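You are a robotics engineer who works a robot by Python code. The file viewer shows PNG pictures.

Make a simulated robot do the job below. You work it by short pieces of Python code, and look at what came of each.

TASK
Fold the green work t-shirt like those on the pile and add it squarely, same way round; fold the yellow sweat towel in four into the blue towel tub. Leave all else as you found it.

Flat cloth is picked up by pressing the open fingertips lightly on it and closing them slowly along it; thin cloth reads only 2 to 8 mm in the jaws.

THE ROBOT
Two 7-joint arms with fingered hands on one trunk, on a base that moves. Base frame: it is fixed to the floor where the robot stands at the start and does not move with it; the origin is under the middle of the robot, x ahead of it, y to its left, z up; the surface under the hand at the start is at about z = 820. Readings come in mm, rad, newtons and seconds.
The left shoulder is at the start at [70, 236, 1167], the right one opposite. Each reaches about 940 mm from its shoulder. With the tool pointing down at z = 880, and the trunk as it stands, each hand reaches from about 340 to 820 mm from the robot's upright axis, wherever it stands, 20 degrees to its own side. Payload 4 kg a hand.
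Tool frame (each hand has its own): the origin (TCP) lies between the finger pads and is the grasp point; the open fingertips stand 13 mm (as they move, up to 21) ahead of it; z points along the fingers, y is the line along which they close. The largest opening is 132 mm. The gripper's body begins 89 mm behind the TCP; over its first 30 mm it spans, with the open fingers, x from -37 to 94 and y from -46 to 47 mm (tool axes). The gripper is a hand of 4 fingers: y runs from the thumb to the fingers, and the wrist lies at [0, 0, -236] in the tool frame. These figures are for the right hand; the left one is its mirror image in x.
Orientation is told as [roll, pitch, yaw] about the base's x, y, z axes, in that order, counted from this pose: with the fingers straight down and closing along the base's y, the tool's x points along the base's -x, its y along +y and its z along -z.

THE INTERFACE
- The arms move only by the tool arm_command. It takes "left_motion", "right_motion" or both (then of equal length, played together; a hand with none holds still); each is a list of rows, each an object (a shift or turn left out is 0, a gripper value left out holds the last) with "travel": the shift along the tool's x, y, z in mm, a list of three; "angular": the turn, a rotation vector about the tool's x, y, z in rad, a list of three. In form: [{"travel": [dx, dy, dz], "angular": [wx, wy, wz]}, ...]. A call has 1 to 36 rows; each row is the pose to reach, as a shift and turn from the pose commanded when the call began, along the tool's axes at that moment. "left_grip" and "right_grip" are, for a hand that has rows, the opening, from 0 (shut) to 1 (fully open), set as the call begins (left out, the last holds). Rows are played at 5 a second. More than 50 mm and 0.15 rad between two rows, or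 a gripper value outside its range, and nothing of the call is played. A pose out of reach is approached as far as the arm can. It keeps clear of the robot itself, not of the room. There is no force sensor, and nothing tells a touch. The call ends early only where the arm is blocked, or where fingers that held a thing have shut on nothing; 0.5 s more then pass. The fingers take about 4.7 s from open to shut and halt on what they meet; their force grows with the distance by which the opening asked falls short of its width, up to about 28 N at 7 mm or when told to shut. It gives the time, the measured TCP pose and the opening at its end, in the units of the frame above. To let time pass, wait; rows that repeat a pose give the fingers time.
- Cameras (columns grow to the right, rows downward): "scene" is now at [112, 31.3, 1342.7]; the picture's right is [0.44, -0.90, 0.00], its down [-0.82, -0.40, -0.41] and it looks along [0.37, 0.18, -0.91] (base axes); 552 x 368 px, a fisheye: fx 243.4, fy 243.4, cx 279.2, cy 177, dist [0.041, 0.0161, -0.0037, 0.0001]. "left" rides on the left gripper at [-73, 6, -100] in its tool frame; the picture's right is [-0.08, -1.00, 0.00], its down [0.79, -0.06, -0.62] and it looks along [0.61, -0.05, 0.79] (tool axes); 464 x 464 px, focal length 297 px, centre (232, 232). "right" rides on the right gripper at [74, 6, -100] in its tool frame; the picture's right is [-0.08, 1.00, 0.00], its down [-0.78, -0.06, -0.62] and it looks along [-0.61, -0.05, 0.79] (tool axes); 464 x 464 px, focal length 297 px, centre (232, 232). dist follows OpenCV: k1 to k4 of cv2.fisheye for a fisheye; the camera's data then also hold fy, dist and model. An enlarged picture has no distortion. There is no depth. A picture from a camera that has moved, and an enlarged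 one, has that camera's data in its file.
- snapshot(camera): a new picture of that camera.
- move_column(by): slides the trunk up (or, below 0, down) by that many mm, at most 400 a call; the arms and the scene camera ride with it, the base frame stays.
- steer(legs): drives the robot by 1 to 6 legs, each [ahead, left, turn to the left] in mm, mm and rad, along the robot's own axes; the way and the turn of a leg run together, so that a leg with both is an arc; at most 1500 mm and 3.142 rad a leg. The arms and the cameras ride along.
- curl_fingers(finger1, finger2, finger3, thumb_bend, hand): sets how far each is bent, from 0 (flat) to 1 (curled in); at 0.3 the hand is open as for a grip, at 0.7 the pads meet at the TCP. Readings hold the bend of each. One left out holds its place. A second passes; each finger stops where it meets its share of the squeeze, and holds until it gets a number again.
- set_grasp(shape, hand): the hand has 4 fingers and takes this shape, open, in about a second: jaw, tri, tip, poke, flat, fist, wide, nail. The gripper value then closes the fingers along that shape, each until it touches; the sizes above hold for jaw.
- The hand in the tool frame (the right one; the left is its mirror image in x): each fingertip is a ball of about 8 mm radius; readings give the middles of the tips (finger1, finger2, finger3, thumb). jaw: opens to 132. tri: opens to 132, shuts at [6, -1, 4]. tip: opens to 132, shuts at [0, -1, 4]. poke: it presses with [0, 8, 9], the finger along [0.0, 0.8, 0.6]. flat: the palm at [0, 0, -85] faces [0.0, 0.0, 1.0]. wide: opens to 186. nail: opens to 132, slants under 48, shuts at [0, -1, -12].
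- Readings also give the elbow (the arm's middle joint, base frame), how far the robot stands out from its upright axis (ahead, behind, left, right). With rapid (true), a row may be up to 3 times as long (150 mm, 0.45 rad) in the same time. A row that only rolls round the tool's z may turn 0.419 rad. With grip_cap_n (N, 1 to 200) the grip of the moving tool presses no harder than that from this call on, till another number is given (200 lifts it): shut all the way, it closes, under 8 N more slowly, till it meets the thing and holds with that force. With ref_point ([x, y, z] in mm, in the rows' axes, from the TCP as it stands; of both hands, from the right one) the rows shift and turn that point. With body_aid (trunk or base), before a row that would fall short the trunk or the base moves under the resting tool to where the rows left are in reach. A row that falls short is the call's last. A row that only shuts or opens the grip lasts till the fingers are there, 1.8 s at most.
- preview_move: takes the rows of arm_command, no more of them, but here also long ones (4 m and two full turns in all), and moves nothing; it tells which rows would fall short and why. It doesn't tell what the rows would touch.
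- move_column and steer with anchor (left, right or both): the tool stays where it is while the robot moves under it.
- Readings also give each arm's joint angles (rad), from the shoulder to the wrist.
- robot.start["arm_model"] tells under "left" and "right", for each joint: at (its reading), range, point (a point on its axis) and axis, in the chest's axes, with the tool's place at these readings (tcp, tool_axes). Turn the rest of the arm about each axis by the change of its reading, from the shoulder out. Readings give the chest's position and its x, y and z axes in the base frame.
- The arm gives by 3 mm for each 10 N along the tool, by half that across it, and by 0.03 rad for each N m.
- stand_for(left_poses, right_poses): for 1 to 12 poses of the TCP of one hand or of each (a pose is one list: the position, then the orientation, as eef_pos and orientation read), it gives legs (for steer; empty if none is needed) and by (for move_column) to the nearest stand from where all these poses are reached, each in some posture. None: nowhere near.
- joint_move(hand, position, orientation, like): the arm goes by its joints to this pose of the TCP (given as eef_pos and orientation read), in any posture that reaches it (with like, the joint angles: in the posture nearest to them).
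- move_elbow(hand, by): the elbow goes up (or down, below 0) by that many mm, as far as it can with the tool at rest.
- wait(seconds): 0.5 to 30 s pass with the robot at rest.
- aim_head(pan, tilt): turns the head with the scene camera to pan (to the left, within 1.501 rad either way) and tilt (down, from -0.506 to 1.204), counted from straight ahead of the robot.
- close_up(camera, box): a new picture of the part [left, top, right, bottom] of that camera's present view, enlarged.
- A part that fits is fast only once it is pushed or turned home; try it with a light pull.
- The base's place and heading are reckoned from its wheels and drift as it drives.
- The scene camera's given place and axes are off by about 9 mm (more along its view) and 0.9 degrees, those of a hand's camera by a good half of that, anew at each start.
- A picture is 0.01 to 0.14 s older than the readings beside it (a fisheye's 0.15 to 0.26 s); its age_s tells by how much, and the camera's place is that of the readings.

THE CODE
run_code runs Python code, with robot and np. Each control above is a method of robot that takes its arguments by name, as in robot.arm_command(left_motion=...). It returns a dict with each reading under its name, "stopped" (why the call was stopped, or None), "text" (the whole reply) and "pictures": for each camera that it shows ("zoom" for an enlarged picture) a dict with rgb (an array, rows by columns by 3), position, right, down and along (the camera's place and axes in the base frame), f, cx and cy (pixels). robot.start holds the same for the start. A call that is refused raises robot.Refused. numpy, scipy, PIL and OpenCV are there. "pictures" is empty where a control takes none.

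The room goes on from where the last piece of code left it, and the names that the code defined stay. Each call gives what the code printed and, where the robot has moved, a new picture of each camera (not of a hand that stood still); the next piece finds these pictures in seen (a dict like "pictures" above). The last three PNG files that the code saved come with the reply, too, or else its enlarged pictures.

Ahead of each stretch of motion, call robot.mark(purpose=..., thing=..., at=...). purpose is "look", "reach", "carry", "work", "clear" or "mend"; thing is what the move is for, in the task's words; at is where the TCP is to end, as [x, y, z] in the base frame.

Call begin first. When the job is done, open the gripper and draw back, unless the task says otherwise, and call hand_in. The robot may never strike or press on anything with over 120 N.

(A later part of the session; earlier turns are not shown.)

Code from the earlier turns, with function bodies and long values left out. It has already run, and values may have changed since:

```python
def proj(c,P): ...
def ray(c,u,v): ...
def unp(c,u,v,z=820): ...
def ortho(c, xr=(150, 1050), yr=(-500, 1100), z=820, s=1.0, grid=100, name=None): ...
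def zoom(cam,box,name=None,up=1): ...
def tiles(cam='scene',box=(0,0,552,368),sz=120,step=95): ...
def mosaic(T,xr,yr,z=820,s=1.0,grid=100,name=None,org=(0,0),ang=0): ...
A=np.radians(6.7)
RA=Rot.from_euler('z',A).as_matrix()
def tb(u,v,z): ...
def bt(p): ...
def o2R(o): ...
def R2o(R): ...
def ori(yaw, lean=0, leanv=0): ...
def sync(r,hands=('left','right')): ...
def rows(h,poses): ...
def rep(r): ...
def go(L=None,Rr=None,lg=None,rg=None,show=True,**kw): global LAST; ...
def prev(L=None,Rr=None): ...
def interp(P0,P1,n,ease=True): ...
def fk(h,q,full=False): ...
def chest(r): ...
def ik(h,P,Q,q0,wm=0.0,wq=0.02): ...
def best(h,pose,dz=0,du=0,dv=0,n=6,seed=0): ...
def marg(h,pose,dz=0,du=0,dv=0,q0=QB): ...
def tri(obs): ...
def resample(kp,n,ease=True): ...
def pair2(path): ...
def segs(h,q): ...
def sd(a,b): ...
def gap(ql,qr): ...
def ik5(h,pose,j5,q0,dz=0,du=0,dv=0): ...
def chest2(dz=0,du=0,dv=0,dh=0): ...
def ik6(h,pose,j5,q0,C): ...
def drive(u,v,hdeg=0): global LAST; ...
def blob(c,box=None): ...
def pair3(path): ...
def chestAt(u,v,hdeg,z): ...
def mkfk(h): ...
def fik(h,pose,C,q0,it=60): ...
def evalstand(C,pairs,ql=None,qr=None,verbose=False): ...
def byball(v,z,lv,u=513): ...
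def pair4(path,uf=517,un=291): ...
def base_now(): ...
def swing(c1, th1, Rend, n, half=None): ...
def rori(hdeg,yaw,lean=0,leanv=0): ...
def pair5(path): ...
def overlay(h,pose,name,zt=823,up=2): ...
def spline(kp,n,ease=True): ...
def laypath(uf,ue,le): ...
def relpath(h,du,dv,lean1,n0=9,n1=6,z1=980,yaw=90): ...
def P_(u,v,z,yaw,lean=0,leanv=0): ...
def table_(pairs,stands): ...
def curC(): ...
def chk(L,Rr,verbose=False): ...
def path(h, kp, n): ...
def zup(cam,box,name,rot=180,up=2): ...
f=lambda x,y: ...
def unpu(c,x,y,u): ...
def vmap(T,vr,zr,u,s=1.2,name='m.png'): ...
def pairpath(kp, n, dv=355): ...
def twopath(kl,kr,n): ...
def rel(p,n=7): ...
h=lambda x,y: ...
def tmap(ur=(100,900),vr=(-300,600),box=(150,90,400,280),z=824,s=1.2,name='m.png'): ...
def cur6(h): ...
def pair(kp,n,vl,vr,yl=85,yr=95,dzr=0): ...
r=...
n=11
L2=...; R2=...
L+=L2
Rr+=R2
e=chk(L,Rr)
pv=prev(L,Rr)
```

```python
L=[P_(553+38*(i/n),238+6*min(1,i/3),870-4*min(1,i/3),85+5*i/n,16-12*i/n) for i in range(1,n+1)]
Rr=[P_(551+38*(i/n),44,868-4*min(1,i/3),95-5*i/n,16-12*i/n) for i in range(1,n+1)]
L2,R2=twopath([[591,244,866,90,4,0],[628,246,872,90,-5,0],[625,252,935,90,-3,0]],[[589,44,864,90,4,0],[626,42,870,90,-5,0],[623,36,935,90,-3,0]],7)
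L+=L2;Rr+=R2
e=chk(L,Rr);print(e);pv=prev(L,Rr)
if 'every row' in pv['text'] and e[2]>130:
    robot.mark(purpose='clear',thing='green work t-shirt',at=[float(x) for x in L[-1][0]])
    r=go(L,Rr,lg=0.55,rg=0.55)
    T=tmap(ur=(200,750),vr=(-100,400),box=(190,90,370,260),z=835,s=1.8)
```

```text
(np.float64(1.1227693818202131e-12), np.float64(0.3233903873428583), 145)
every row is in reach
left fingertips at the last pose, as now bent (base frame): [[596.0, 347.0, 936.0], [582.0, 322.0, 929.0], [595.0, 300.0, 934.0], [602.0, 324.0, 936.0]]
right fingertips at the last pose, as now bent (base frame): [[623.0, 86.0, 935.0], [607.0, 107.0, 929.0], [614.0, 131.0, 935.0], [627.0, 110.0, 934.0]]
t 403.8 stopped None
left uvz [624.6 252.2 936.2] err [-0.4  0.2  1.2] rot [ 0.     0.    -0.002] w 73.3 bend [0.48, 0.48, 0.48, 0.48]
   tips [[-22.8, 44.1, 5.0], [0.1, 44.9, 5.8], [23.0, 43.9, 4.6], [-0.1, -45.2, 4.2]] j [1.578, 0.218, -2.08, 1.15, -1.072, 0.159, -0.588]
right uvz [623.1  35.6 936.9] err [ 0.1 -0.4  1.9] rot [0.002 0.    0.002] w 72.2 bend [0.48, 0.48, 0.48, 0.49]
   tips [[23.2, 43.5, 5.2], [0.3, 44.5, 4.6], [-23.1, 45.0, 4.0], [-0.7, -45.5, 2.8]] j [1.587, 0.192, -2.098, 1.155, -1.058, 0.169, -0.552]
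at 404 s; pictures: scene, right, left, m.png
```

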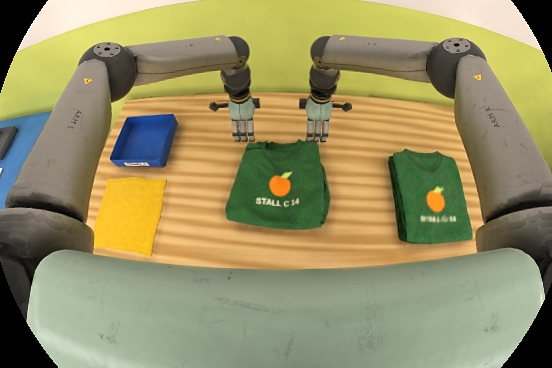

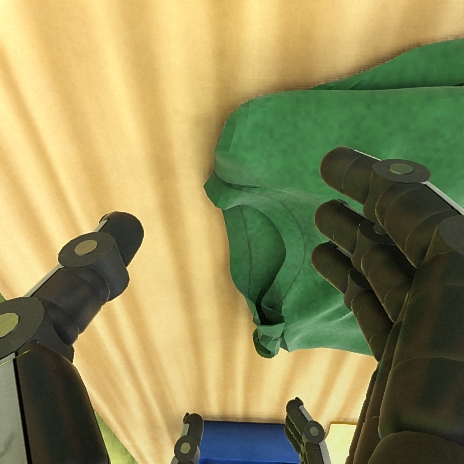

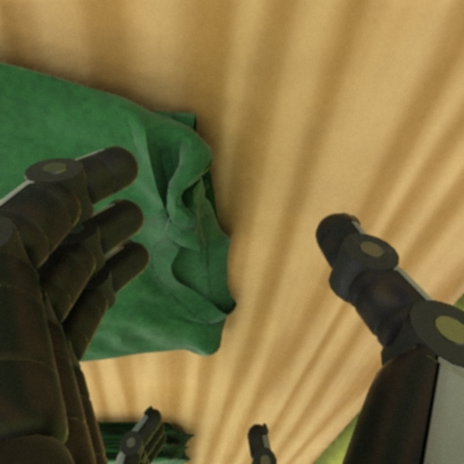

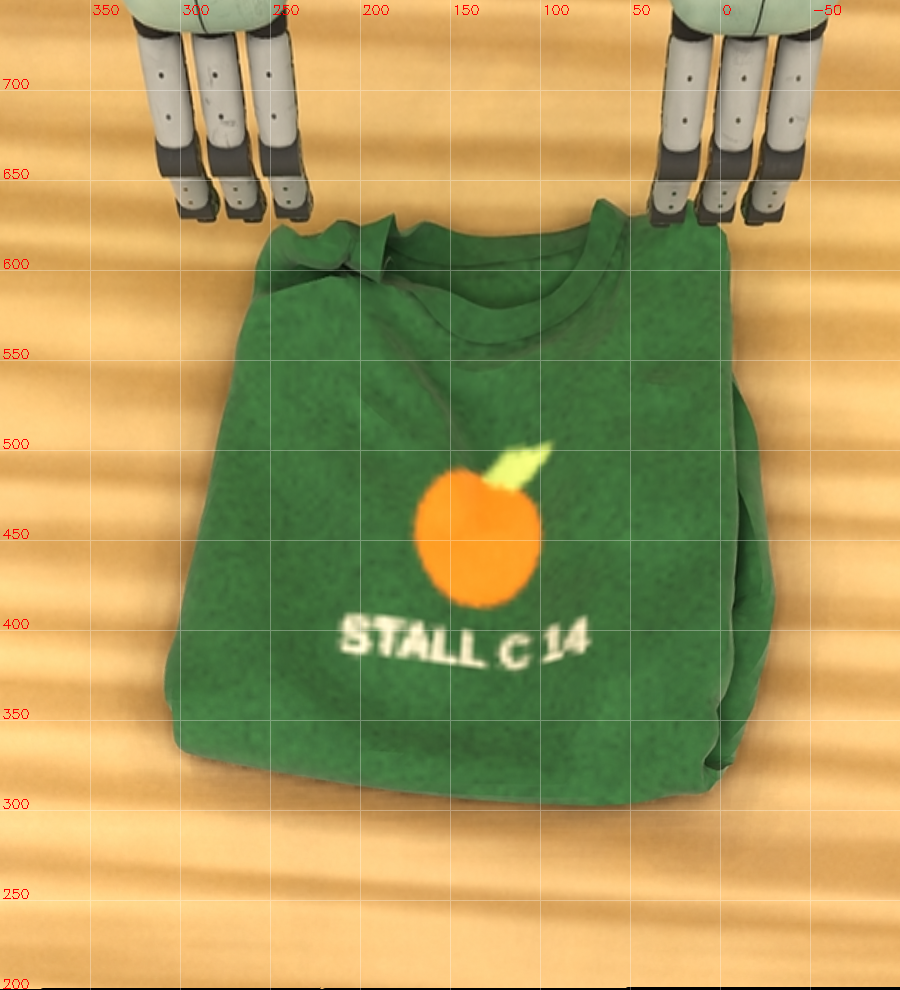

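```python
cl,cr=seen['left'],seen['right']
zoom('left',[100,80,300,280],'z1.png',2);zoom('right',[170,60,370,260],'z2.png',2)
for px,z in[((195,114),824),((212,160),845),((229,238),830),((235,305),835),((150,110),835)]: print('L',px,bt(unp(cl,*px,z)).round(1))
for px,z in[((240,104),835),((215,160),835),((205,185),835),((232,280),830),((320,88),835)]: print('R',px,bt(unp(cr,*px,z)).round(1))
```

```text
L (195, 114) [604.5 261.4 824. ]
L (212, 160) [617.  237.9 845. ]
L (229, 238) [634.9 157.3 830. ]
L (235, 305) [647.3  69.5 835. ]
L (150, 110) [576.4 265.4 835. ]
R (240, 104) [621.7  15.9 835. ]
R (215, 160) [642.2  53.5 835. ]
R (205, 185) [652.2  73.7 835. ]
R (232, 280) [640.1 186.8 830. ]
R (320, 88) [571.8   9.5 835. ]
at 404 s; pictures: z1.png, z2.png
```

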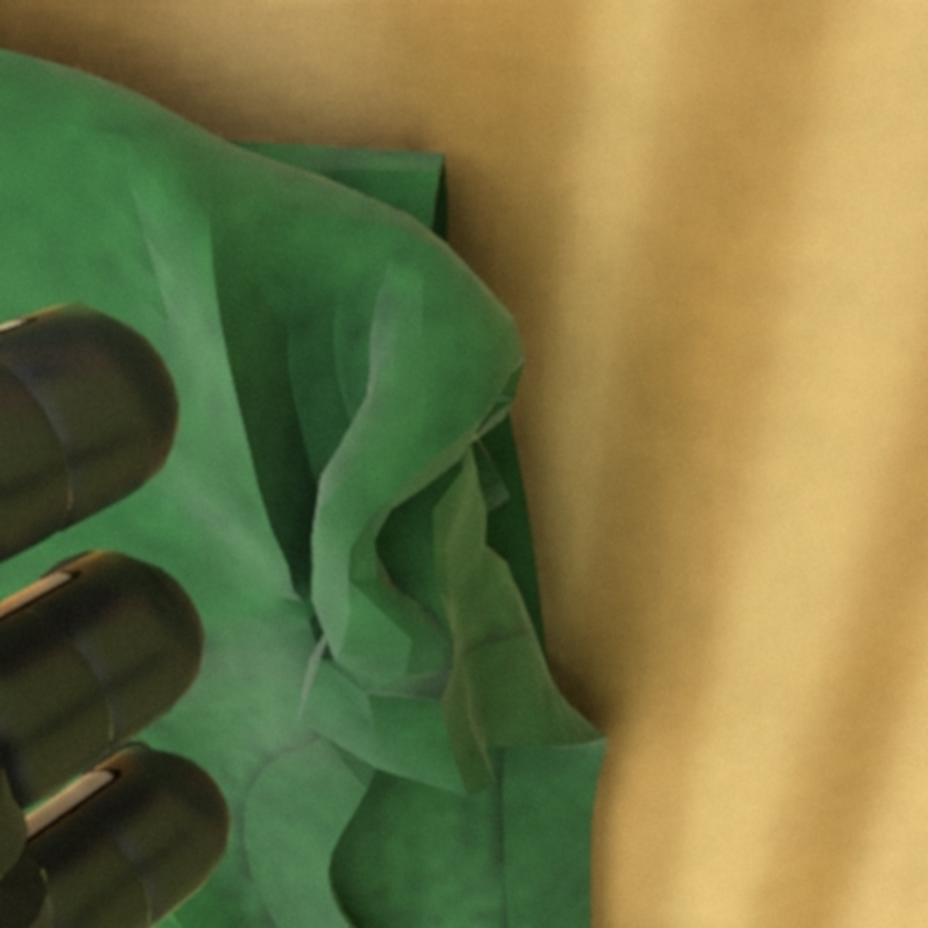

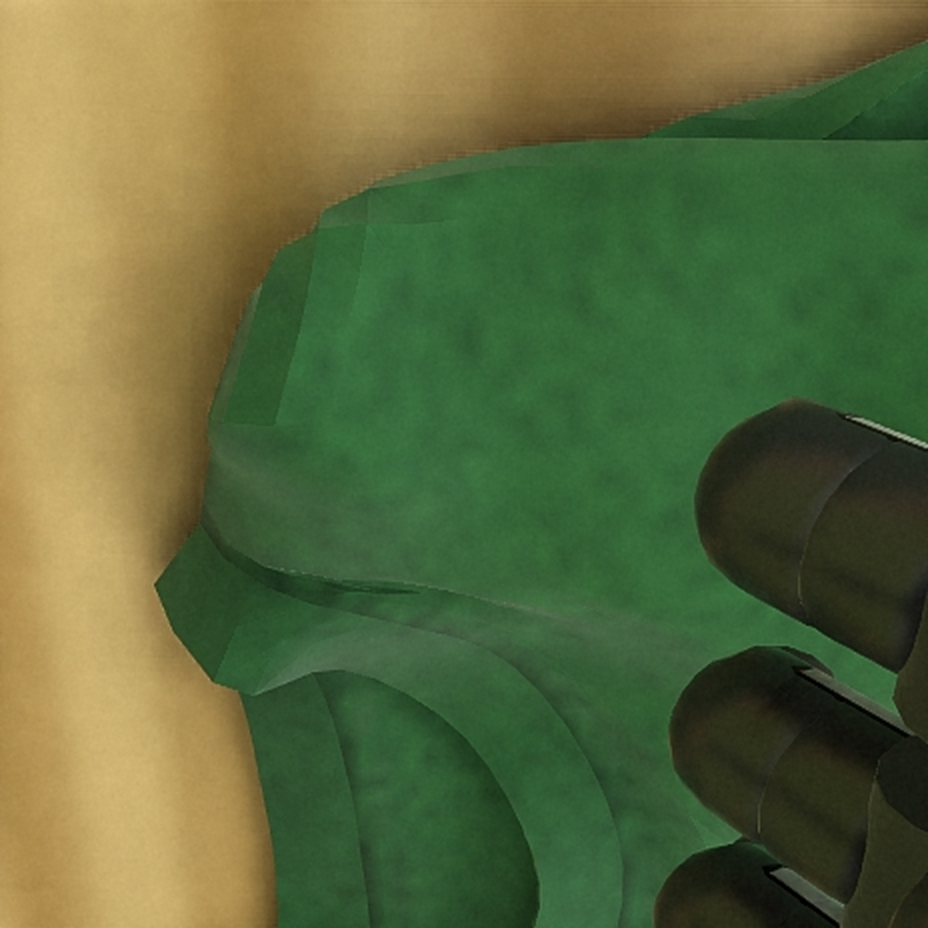

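```python
robot.mark(purpose='reach',thing='green work t-shirt',at=[float(x) for x in tb(582,232,840)])
L,Rr=twopath([cur6('left'),[585,233,950,90,4,0]],[cur6('right'),[587,45,950,90,4,0]],4)
r=go(L,Rr,lg=0.67,rg=0.67,show=False)
r=robot.move_column(by=-70);LAST=r;sync(r)
L,Rr=twopath([cur6('left'),[581,232,842,90,7.5,0]],[cur6('right'),[584,45,841,90,7.5,0]],4)
e=chk(L,Rr);print(e);pv=prev(L,Rr)
if 'every row' in pv['text'] and e[2]>130: r=go(L,Rr)
```

```text
(np.float64(3.066869377091531e-13), np.float64(0.37114037165718394), 154)
every row is in reach
left fingertips at the last pose, as now bent (base frame): [[496.0, 314.0, 843.0], [499.0, 292.0, 843.0], [501.0, 269.0, 842.0], [602.0, 304.0, 830.0]]
right fingertips at the last pose, as now bent (base frame): [[525.0, 84.0, 842.0], [523.0, 107.0, 842.0], [520.0, 130.0, 842.0], [626.0, 119.0, 830.0]]
t 408.6 stopped None
left uvz [581.3 232.1 841.7] err [ 0.3  0.1 -0.3] rot [-0.     0.003  0.005] w 86.4 bend [0.43, 0.44, 0.43, 0.45]
   tips [[-23.0, 52.2, 5.2], [0.1, 51.4, 5.0], [24.3, 51.7, 5.6], [-0.2, -52.5, 3.6]] j [1.522, 0.12, -2.103, 1.025, -1.152, 0.333, -0.613]
right uvz [583.7  45.3 840.2] err [-0.3  0.3 -0.8] rot [0.002 0.005 0.001] w 87.0 bend [0.43, 0.43, 0.43, 0.44]
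   tips [[23.7, 52.5, 5.5], [0.0, 51.5, 4.9], [-22.9, 52.2, 5.5], [0.4, -53.5, 2.9]] j [1.538, 0.099, -2.155, 1.018, -1.114, 0.377, -0.593]
at 409 s; pictures: scene, right, left
```

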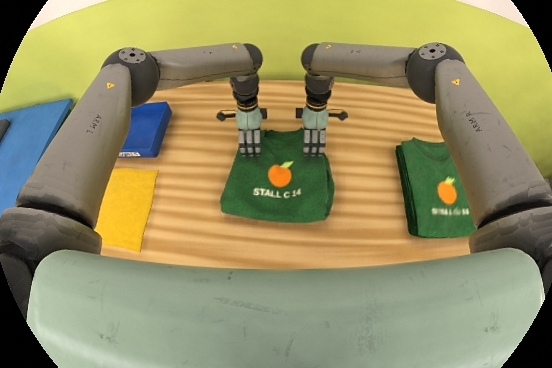

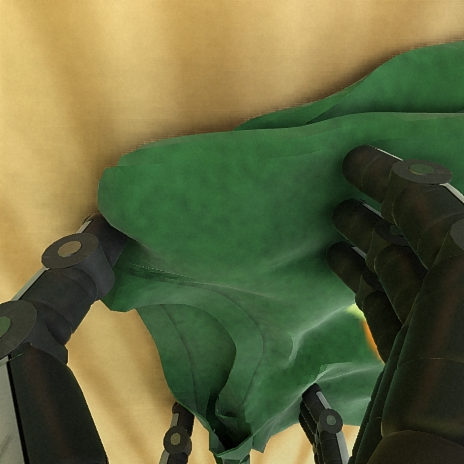

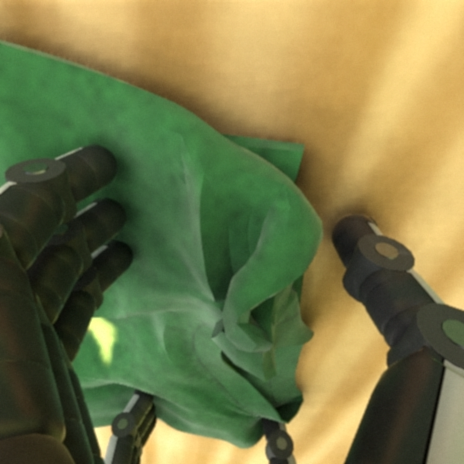

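```python
def closing(uf,v,zf,zt,n=18):
    out=[]
    for i in range(1,n+1):
        g=max(13,52-2.55*i);le=min(13,np.degrees(np.arcsin(min(1,(zf-zt)/(2*g)))));d=max(0,(zf-zt)-2*g*np.sin(np.radians(13)))
        out.append(P_(uf+g*np.cos(np.radians(le))+4*np.sin(np.radians(le)),v,(zf+zt+d)/2+4.5,90,le))
    return out
L=closing(529,232,840,827);Rr=closing(532,45,839.5,826.5)
e=chk(L,Rr);print(e);pv=prev(L,Rr)
if 'every row' in pv['text'] and e[2]>130: r=go(L,Rr,lg=0,rg=0)
```

```text
(np.float64(4.969936361795941e-13), np.float64(0.3414406282894136), 145)
every row is in reach
left fingertips at the last pose, as now bent (base frame): [[458.0, 310.0, 848.0], [461.0, 287.0, 848.0], [463.0, 264.0, 847.0], [563.0, 299.0, 825.0]]
right fingertips at the last pose, as now bent (base frame): [[488.0, 80.0, 847.0], [485.0, 103.0, 847.0], [482.0, 126.0, 847.0], [587.0, 114.0, 825.0]]
t 413.1 stopped None
left uvz [542.  231.1 843.5] err [-0.6 -0.9  1.9] rot [-0.002  0.005  0.003] w 11.2 bend [0.72, 0.71, 0.7, 0.59]
   tips [[-23.3, 2.3, 5.7], [-0.2, 5.3, 7.7], [23.1, 6.3, 7.0], [0.1, -29.7, 4.7]] j [1.517, 0.14, -2.082, 1.084, -1.21, 0.379, -0.602]
right uvz [544.6  45.7 842. ] err [-0.9  0.7  0.9] rot [ 0.001  0.003 -0.002] w 10.0 bend [0.72, 0.71, 0.69, 0.6]
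   tips [[23.6, 3.1, 6.1], [-0.7, 4.7, 6.5], [-23.3, 8.5, 5.6], [0.2, -27.6, 4.8]] j [1.534, 0.122, -2.133, 1.084, -1.168, 0.414, -0.572]
at 413 s; pictures: scene, right, left
```

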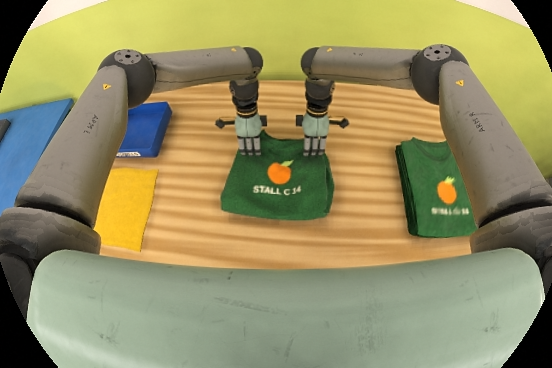

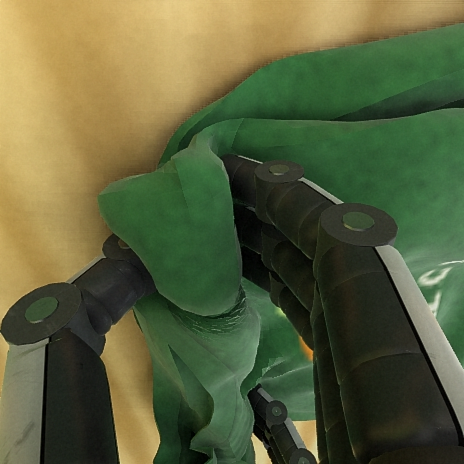

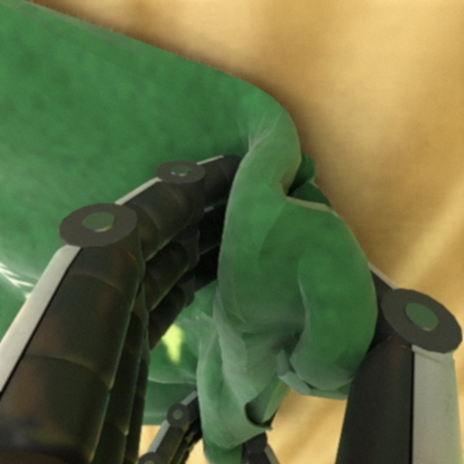

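```python
L,Rr=twopath([cur6('left'),[535,232,880,90,9,0],[505,232,950,90,3,0]],[cur6('right'),[537,45,879,90,9,0],[507,45,949,90,3,0]],7)
robot.mark(purpose='carry',thing='green work t-shirt',at=[float(x) for x in tb(510,-285,905)])
r=go(L,Rr)
```

```text
t 415.0 stopped None
left uvz [505.4 231.4 949.6] err [ 0.4 -0.6 -0.4] rot [-0.     0.004  0.001] w 8.5 bend [0.77, 0.72, 0.73, 0.61]
   tips [[-23.3, -8.1, 2.0], [0.0, 1.5, 5.6], [22.7, -1.0, 3.6], [0.6, -20.8, 2.1]] j [1.765, 0.358, -1.998, 1.681, -1.208, 0.19, -0.264]
right uvz [506.7  45.1 948.5] err [-0.3  0.1 -0.5] rot [ 0. -0.  0.] w 8.3 bend [0.74, 0.71, 0.73, 0.62]
   tips [[23.5, -2.5, 3.9], [-0.2, 3.8, 6.7], [-23.0, 1.5, 4.8], [0.6, -22.0, 2.9]] j [1.738, 0.361, -1.965, 1.672, -1.236, 0.169, -0.269]
at 415 s; pictures: scene, right, left
```

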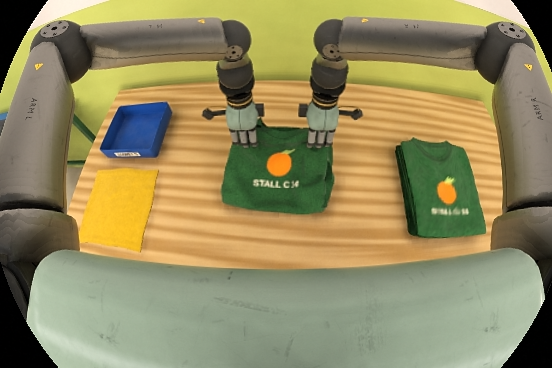

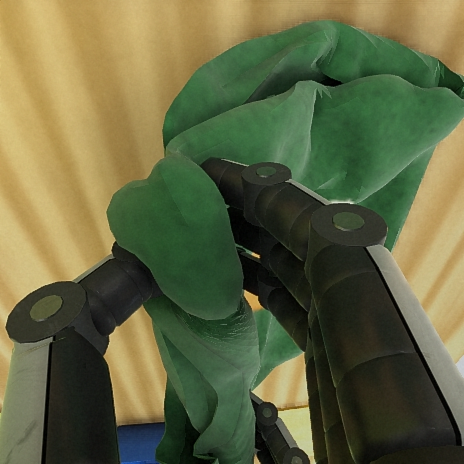

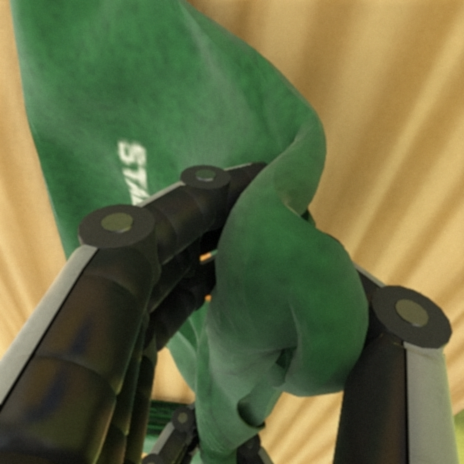

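```python
print(cur6('left'), cur6('right'))
r=robot.snapshot(camera='scene')
from PIL import Image
Image.fromarray(r['pictures']['scene']['rgb']).resize((1104,736)).save('/tmp/s.png')
```

```text
[505. 232. 950.  90.   3.  -0.] [507.  45. 949.  90.   3.  -0.]
at 415 s; pictures: s.png
```

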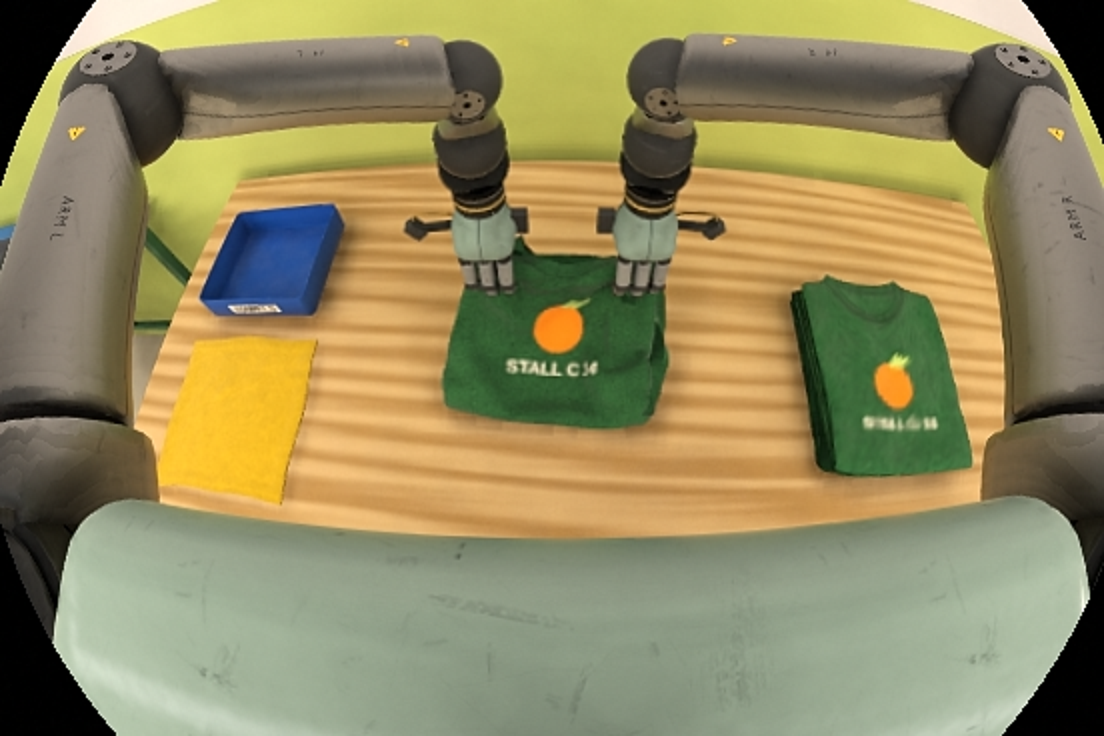

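```python
ql0=np.array(LAST['left_joint angles']);qr0=np.array(LAST['right_joint angles'])
def lay(vc,k):
    return [(P_(u-3,vc+93.5,z,90,le),P_(u+3,vc-93.5,z,90,le)) for u,z,le in k]
K=[(270,1165,0),(268,1125,0),(330,1100,0),(400,1040,0),(460,970,0),(500,905,0),(560,895,-10),(600,895,-15)]
for ub in(-20,-60,-100,-140):
    for cz in(1311,1350,1390,1430,1460):
        print(ub,cz,np.round(evalstand(chestAt(ub,-380,0,cz),lay(-380,K),ql0,qr0),2))
```

```text
-20 1311 [ 34.13   0.   169.  ]
-20 1350 [ 30.07   0.   172.  ]
-20 1390 [ 40.32   0.   166.  ]
-20 1430 [ 37.43   0.   169.  ]
-20 1460 [ 26.52   0.   176.  ]
-60 1311 [0.00e+00 6.00e-02 1.77e+02]
-60 1350 [0.00e+00 5.00e-02 1.79e+02]
-60 1390 [0.00e+00 5.00e-02 1.81e+02]
-60 1430 [0.00e+00 6.00e-02 1.83e+02]
-60 1460 [0.00e+00 7.00e-02 1.84e+02]
-100 1311 [  0.     0.18 169.  ]
-100 1350 [0.00e+00 1.70e-01 1.71e+02]
-100 1390 [0.00e+00 1.70e-01 1.73e+02]
-100 1430 [  0.     0.18 174.  ]
-100 1460 [  0.     0.19 174.  ]
-140 1311 [  0.     0.31 157.  ]
-140 1350 [  0.    0.3 159. ]
-140 1390 [  0.     0.27 159.  ]
-140 1430 [ 69.16   0.   141.  ]
-140 1460 [206.14   0.    37.  ]
at 415 s; pictures: none, as the robot has not moved
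```

```python
robot.mark(purpose='carry',thing='green work t-shirt',at=tb(400,139,1165).tolist())
kl=[cur6('left'),[480,232,1010,90,2,0],[430,232,1085,90,0,0],[405,232,1165,90,0,0]]
kr=[cur6('right'),[482,45,1010,90,2,0],[433,45,1085,90,0,0],[409,45,1165,90,0,0]]
L,Rr=twopath(kl,kr,12)
print(chk(L,Rr));pv=prev(L,Rr)
if 'every row' in pv['text']: r=go(L,Rr)
```

```text
(np.float64(5.150049015750206e-13), np.float64(0.3588978483401202), 179)
every row is in reach
left fingertips at the last pose, as now bent (base frame): [[382.0, 300.0, 1163.0], [375.0, 276.0, 1160.0], [381.0, 254.0, 1161.0], [398.0, 279.0, 1163.0]]
right fingertips at the last pose, as now bent (base frame): [[407.0, 71.0, 1160.0], [397.0, 93.0, 1158.0], [398.0, 116.0, 1160.0], [423.0, 96.0, 1161.0]]
t 418.4 stopped None
left uvz [ 407.4  231.2 1164.9] err [ 2.4 -0.8 -0.1] rot [ 0.005  0.005 -0.001] w 8.5 bend [0.77, 0.72, 0.74, 0.61]
   tips [[-23.2, -8.3, 1.3], [0.0, 1.5, 5.6], [22.7, -1.0, 3.6], [0.6, -20.8, 2.1]] j [2.361, 0.459, -1.934, 2.126, -1.206, 0.6, 0.075]
right uvz [ 409.8   45.9 1164.1] err [ 0.8  0.9 -0.9] rot [-0.002  0.007  0.   ] w 8.3 bend [0.74, 0.71, 0.73, 0.62]
   tips [[23.5, -2.5, 3.9], [-0.2, 3.8, 6.7], [-23.0, 1.5, 4.8], [0.6, -22.0, 2.9]] j [2.334, 0.459, -1.909, 2.114, -1.23, 0.592, 0.072]
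at 418 s; pictures: scene, right, left
```

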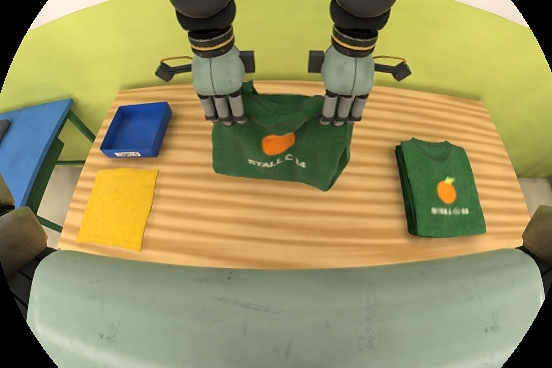

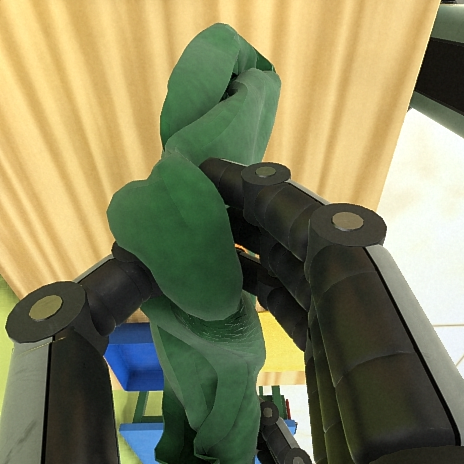

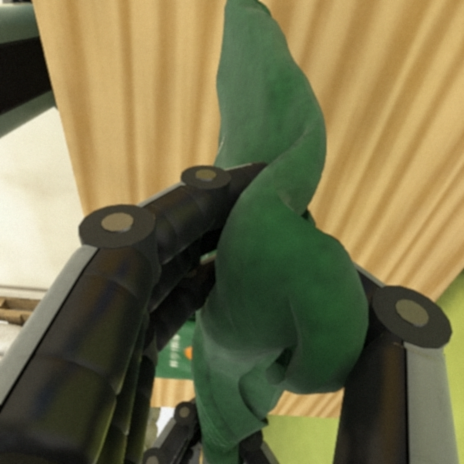

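```python
z=zoom('scene',[190,60,380,210],'z.png',2)
def onplane_u(c,x,y,u):
    d=RA.T@ray(c,x,y);p=bt(c['position']);return (p+d*(u-p[0])/d[0]).round(0)
print(z['rgb'].shape, bt(z['position']))
```

```text
(552, 552, 3) [ 115.11193174  136.50202625 1490.4       ]
at 420 s; pictures: z.png
```

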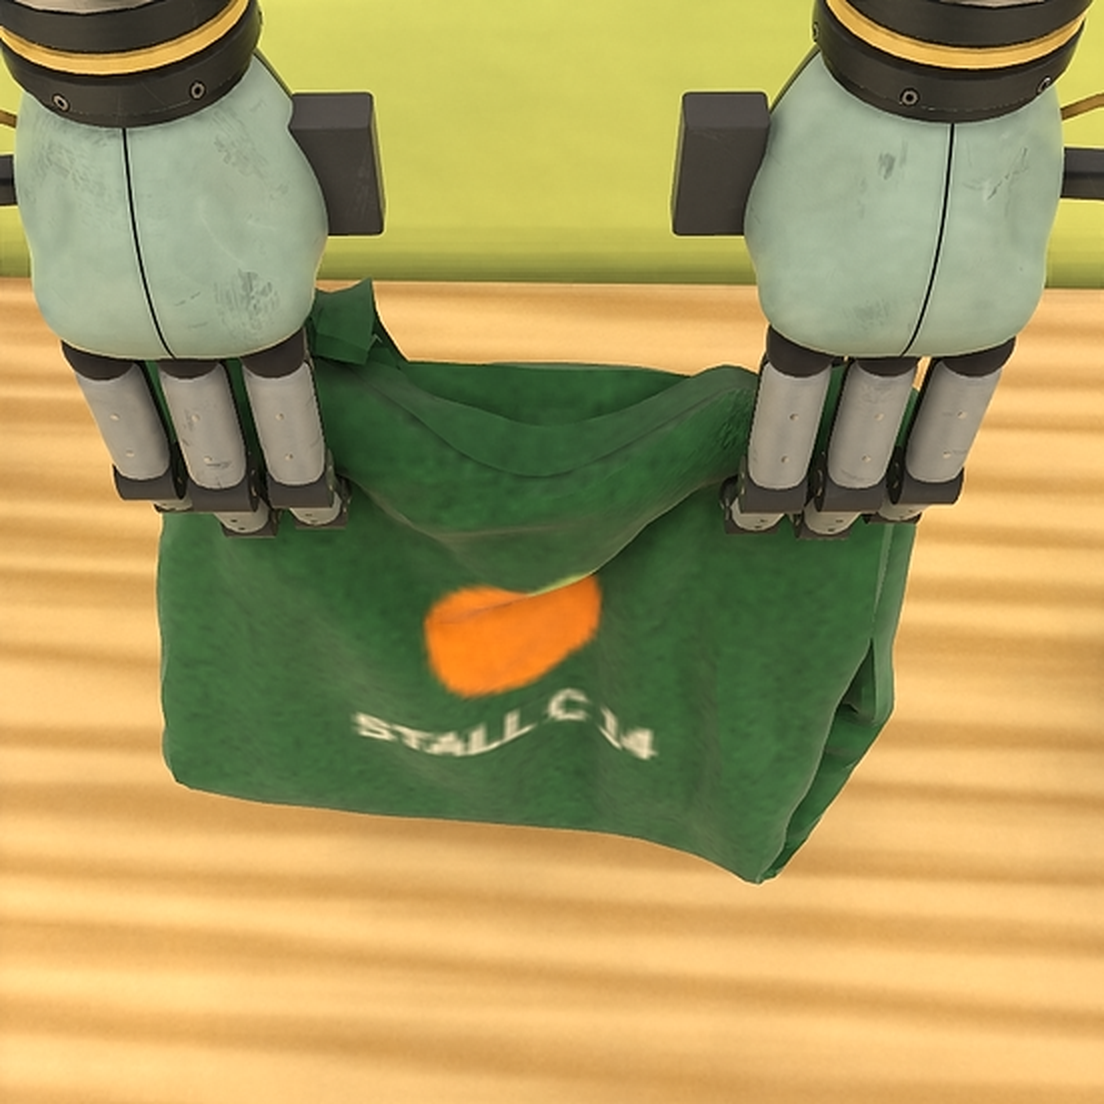

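```python
cl=seen['left'];cr=seen['right']
print(tri([(z,180/2,783/2),(cl,240,0)]))
print(tri([(z,765/2,880/2),(cr,268,62)]), tri([(z,765/2,880/2),(cr,222,24)]))
print(tri([(z,890/2,720/2),(cr,215,25)]))
for u in(380,400,420):
    print(u,[onplane_u(z,x/2,y/2,u) for x,y in[(180,783),(470,820),(765,880),(890,720),(515,640),(510,735)]])
```

```text
(array([407.7, 305.2, 934.2]), [[-0.1, 0.0], [0.1, 0.1]])
(array([365.6,  19.5, 921.2]), [[-5.9, -3.8], [3.8, -6.8]]) (array([413.3,  -7.5, 806.7]), [[-2.9, -1.7], [1.4, -3.3]])
(array([ 409.7,  -22.5, 1005.4]), [[-10.0, -6.2], [7.3, -15.6]])
380 [array([380., 289., 987.]), array([380., 159., 950.]), array([380.,   5., 879.]), array([ 380.,  -17., 1045.]), array([ 380.,  137., 1102.]), array([ 380.,  139., 1031.])]
400 [array([400., 301., 949.]), array([400., 161., 909.]), array([400.,  -5., 832.]), array([ 400.,  -29., 1011.]), array([ 400.,  137., 1073.]), array([400., 140., 997.])]
420 [array([420., 312., 911.]), array([420., 162., 868.]), array([420., -15., 786.]), array([420., -40., 977.]), array([ 420.,  137., 1043.]), array([420., 140., 962.])]
at 420 s; pictures: none, as the robot has not moved
```

```python
robot.mark(purpose='carry',thing='green work t-shirt',at=tb(297,-382,1165).tolist())
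r=drive(-120,-383,0);sync(r)
print(cur6('left').round(1),cur6('right').round(1))
```

```text
base [-116.  -385.9    0. ] -0.4 None
t 423.1 stopped None
left uvz [ 299.7 -293.2 1164. ] err [-0.7  2.7 -1. ] rot [-0.002  0.007  0.001] w 8.5 bend [0.77, 0.72, 0.74, 0.61]
   tips [[-23.2, -8.3, 1.3], [0.2, 3.7, 5.6], [22.7, -1.0, 3.6], [0.6, -20.8, 2.1]] j [2.358, 0.463, -1.934, 2.129, -1.204, 0.6, 0.077]
right uvz [ 300.3 -478.4 1163.7] err [-1.9  4.5 -1.3] rot [-0.003  0.007  0.001] w 8.3 bend [0.74, 0.71, 0.73, 0.62]
   tips [[23.5, -2.5, 3.9], [-0.2, 3.8, 6.7], [-23.0, 1.5, 4.8], [0.6, -22.0, 2.9]] j [2.332, 0.457, -1.909, 2.114, -1.23, 0.592, 0.072]
[ 2.997e+02 -2.932e+02  1.164e+03  8.940e+01  4.000e-01  1.000e-01] [ 3.0030e+02 -4.7840e+02  1.1637e+03  8.9400e+01  4.0000e-01  2.0000e-01]
at 423 s; pictures: scene, right, left
```

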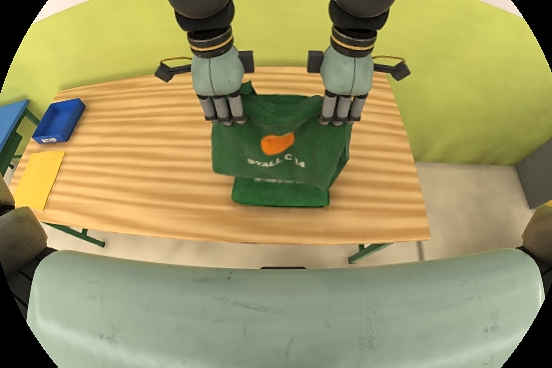

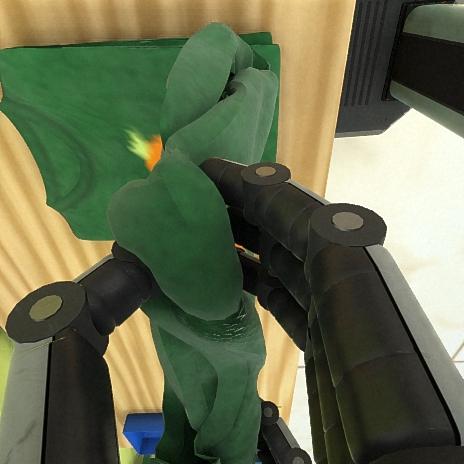

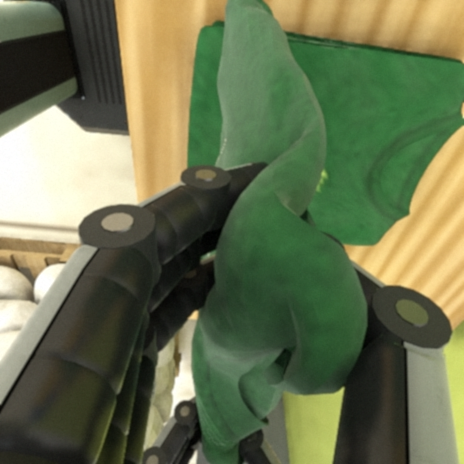

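```python
cl=seen['left'];cr=seen['right']
f=lambda c,pts,zz:[bt(unp(c,x,y,zz)).round(0)[:2].tolist() for x,y in pts]
print('left cam',f(cl,[(203,30),(194,60),(188,160),(300,42),(460,60),(375,244),(408,214)],880))
print('right cam',f(cr,[(278,46),(277,160),(160,44),(2,48),(80,238),(47,203)],880))
z=zoom('scene',[200,100,370,270],'z.png',2)
a=mosaic([cl],(200,650),(-600,-150),z=880,s=1.5,grid=50,ang=A);b=mosaic([cr],(200,650),(-600,-150),z=880,s=1.5,grid=50,ang=A)
Image.fromarray(np.hstack([a,b])).save('m.png')
```

```text
left cam [[263.0, -249.0], [253.0, -278.0], [244.0, -399.0], [369.0, -253.0], [551.0, -257.0], [555.0, -528.0], [583.0, -465.0]]
right cam [[244.0, -508.0], [245.0, -373.0], [373.0, -521.0], [547.0, -533.0], [569.0, -265.0], [591.0, -336.0]]
at 424 s; pictures: z.png, m.png
```

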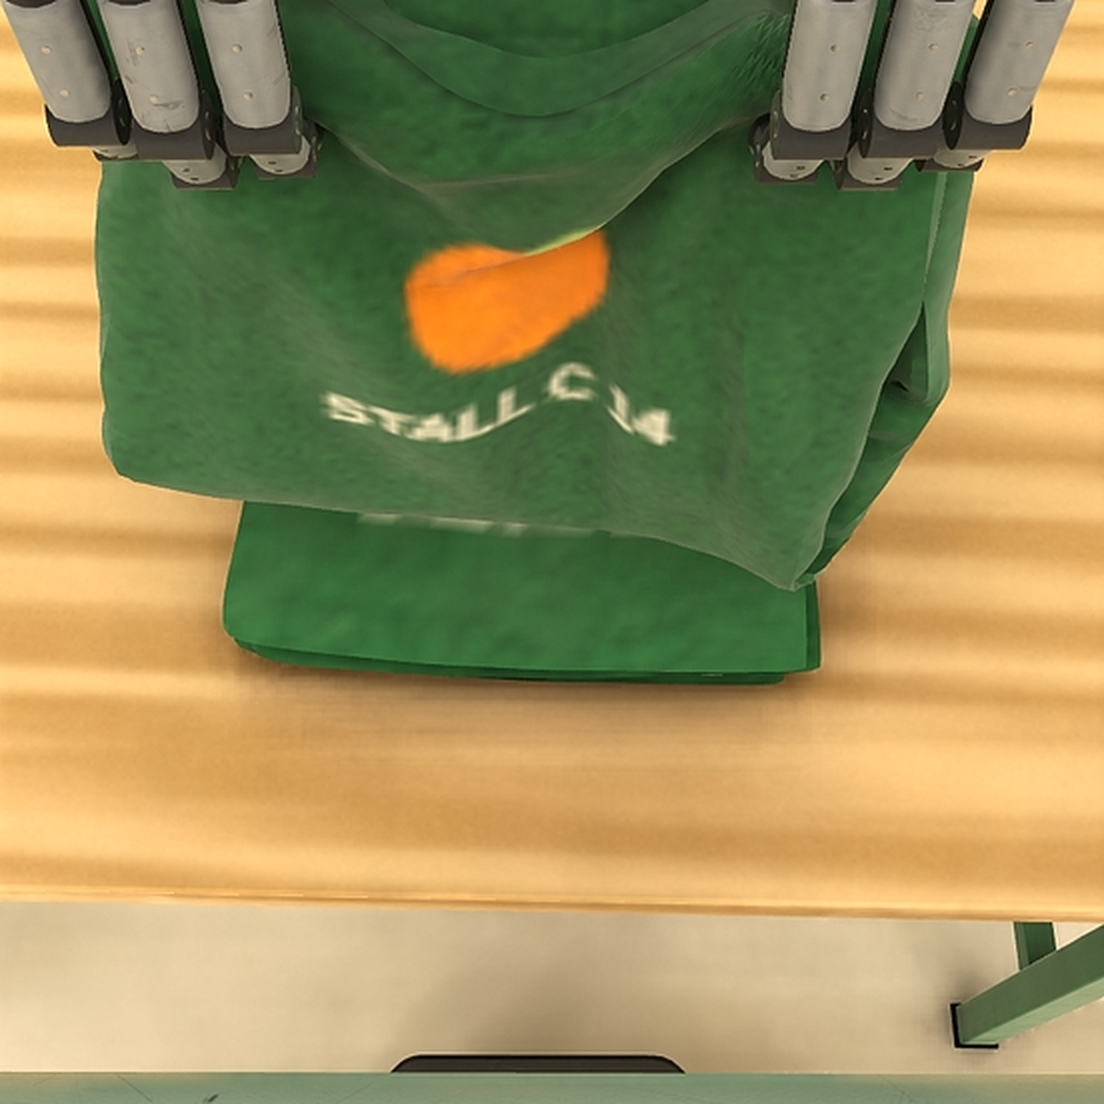

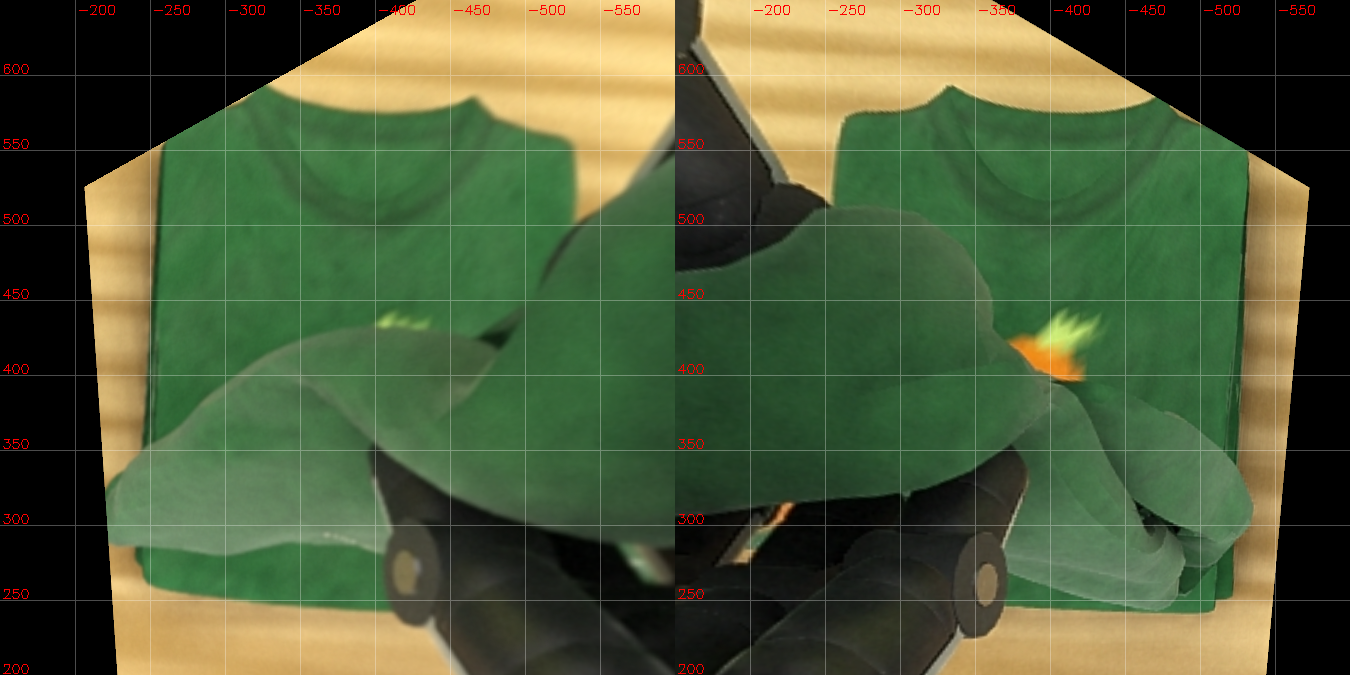

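```python
robot.mark(purpose='carry',thing='green work t-shirt onto the pile',at=tb(488,-393,912).tolist())
K=[(262,1140,-388),(252,1116,-388),(278,1092,-389),(322,1060,-390),(376,1018,-391),(432,968,-392),(468,932,-393),(487,913,-393)]
kl=[cur6('left')]+[[u-2,v+93,z-(5 if z>1000 else 0),90,0,0] for u,z,v in K]
kr=[cur6('right')]+[[u+3,v-93,z,90,0,0] for u,z,v in K]
L,Rr=twopath(kl,kr,26)
print(chk(L,Rr));pv=prev(L,Rr)
if 'every row' in pv['text']: r=go(L,Rr)
z=zoom('scene',[200,80,370,250],'z.png',2)
```

```text
(np.float64(6.149316053536985e-13), np.float64(0.18746697899537246), 167)
every row is in reach
left fingertips at the last pose, as now bent (base frame): [[522.0, -219.0, 913.0], [513.0, -243.0, 909.0], [520.0, -266.0, 910.0], [537.0, -240.0, 912.0]]
right fingertips at the last pose, as now bent (base frame): [[548.0, -449.0, 909.0], [539.0, -427.0, 907.0], [539.0, -404.0, 909.0], [565.0, -424.0, 910.0]]
t 429.2 stopped None
left uvz [ 484.6 -301.   913.9] err [-0.4 -1.   0.9] rot [ 0.     0.    -0.002] w 8.5 bend [0.77, 0.72, 0.74, 0.61]
   tips [[-23.2, -8.3, 1.3], [0.5, 2.9, 5.2], [22.7, -1.0, 3.6], [0.6, -20.8, 2.1]] j [1.749, 0.183, -2.196, 1.33, -1.026, 0.3, -0.387]
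right uvz [ 488.8 -487.4  912.5] err [-1.2 -1.4 -0.5] rot [0.005 0.    0.002] w 8.3 bend [0.74, 0.71, 0.73, 0.61]
   tips [[23.5, -2.5, 3.9], [-0.2, 3.8, 6.7], [-23.0, 1.5, 4.8], [0.6, -22.0, 2.9]] j [1.751, 0.188, -2.213, 1.312, -1.011, 0.316, -0.422]
at 429 s; pictures: scene, right, left, z.png
```

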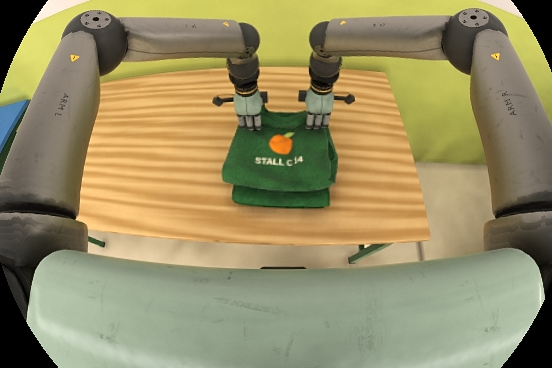

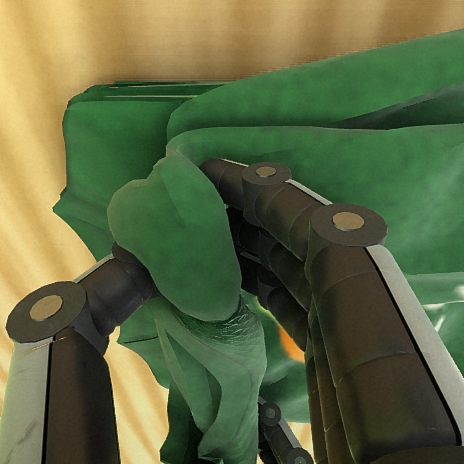

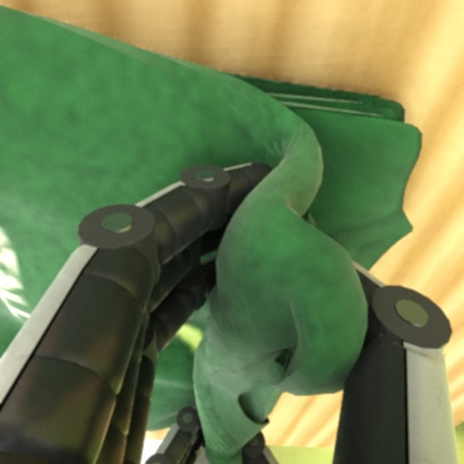

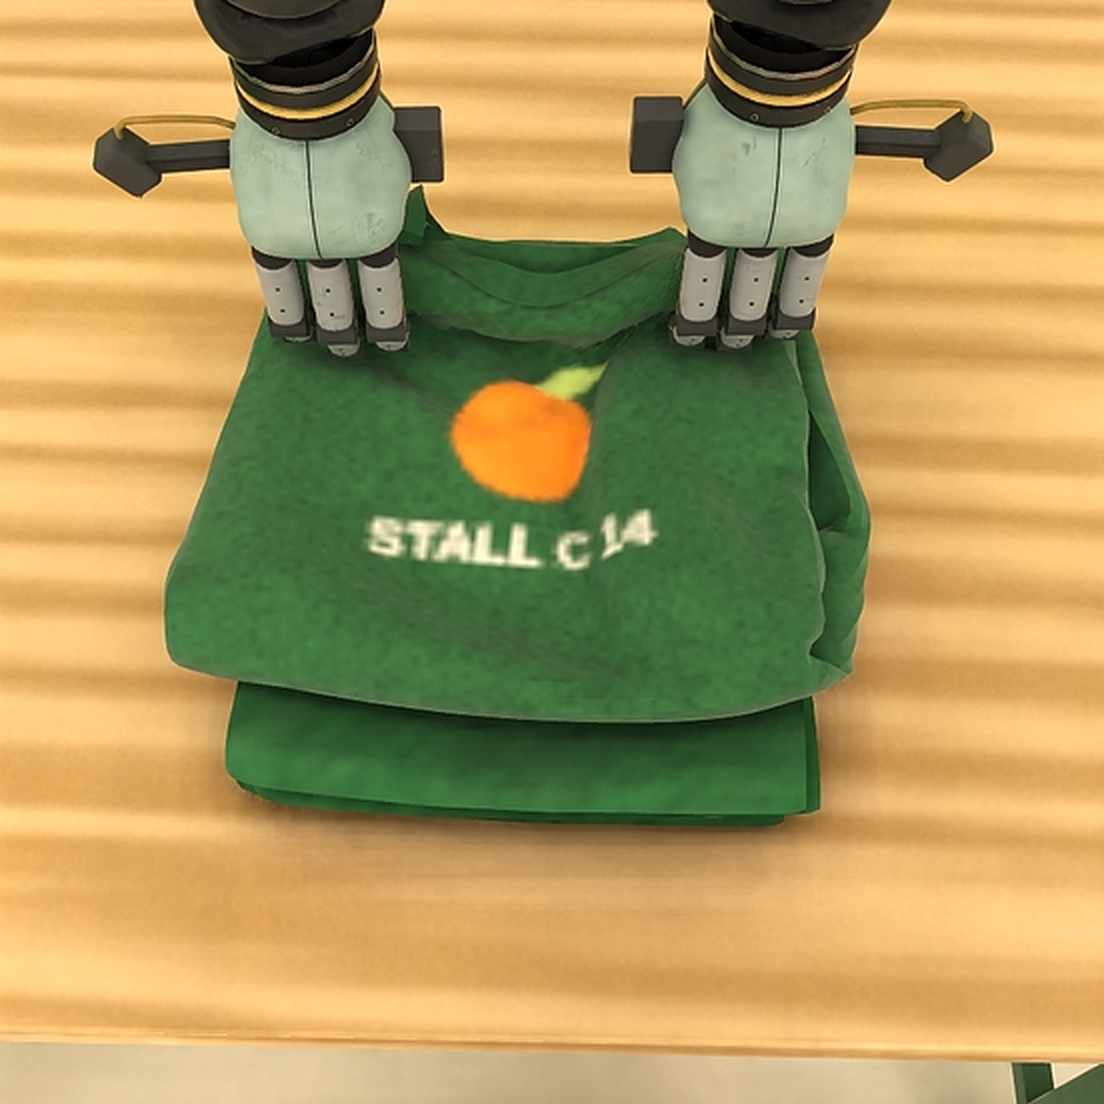

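```python
cl=seen['left'];cr=seen['right']
pts=[(170,655),(240,682),(400,705),(600,720),(800,698),(850,670),(868,530),(165,590),(262,320),(805,335),(520,440),(510,540)]
for zz in(885,900,915):
    print(zz,[bt(unp(z,x/2,y/2,zz)).round(0)[:2].tolist() for x,y in pts])
print('pile',[bt(unp(z,x/2,y/2,880)).round(0)[:2].tolist() for x,y in[(230,770),(300,795),(520,808),(803,812),(236,690),(810,700)]])
a=mosaic([cl],(200,650),(-600,-150),z=885,s=1.5,grid=50,ang=A);b=mosaic([cr],(200,650),(-600,-150),z=885,s=1.5,grid=50,ang=A)
c=mosaic([z],(200,650),(-600,-150),z=890,s=1.5,grid=50,ang=A)
Image.fromarray(np.hstack([a,b])).save('m.png');Image.fromarray(c).save('m2.png')
```

```text
885 [[306.0, -230.0], [291.0, -263.0], [279.0, -338.0], [271.0, -429.0], [281.0, -521.0], [295.0, -545.0], [371.0, -563.0], [340.0, -224.0], [501.0, -259.0], [489.0, -544.0], [425.0, -394.0], [366.0, -389.0]]
900 [[298.0, -234.0], [284.0, -267.0], [273.0, -339.0], [265.0, -428.0], [275.0, -518.0], [288.0, -542.0], [362.0, -558.0], [332.0, -228.0], [489.0, -262.0], [477.0, -540.0], [414.0, -394.0], [357.0, -389.0]]
915 [[291.0, -238.0], [277.0, -270.0], [266.0, -340.0], [258.0, -427.0], [268.0, -514.0], [281.0, -538.0], [353.0, -554.0], [324.0, -232.0], [477.0, -265.0], [466.0, -536.0], [404.0, -394.0], [349.0, -388.0]]
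pile [[250.0, -261.0], [238.0, -294.0], [231.0, -392.0], [228.0, -518.0], [290.0, -261.0], [283.0, -527.0]]
at 429 s; pictures: m.png, m2.png
```

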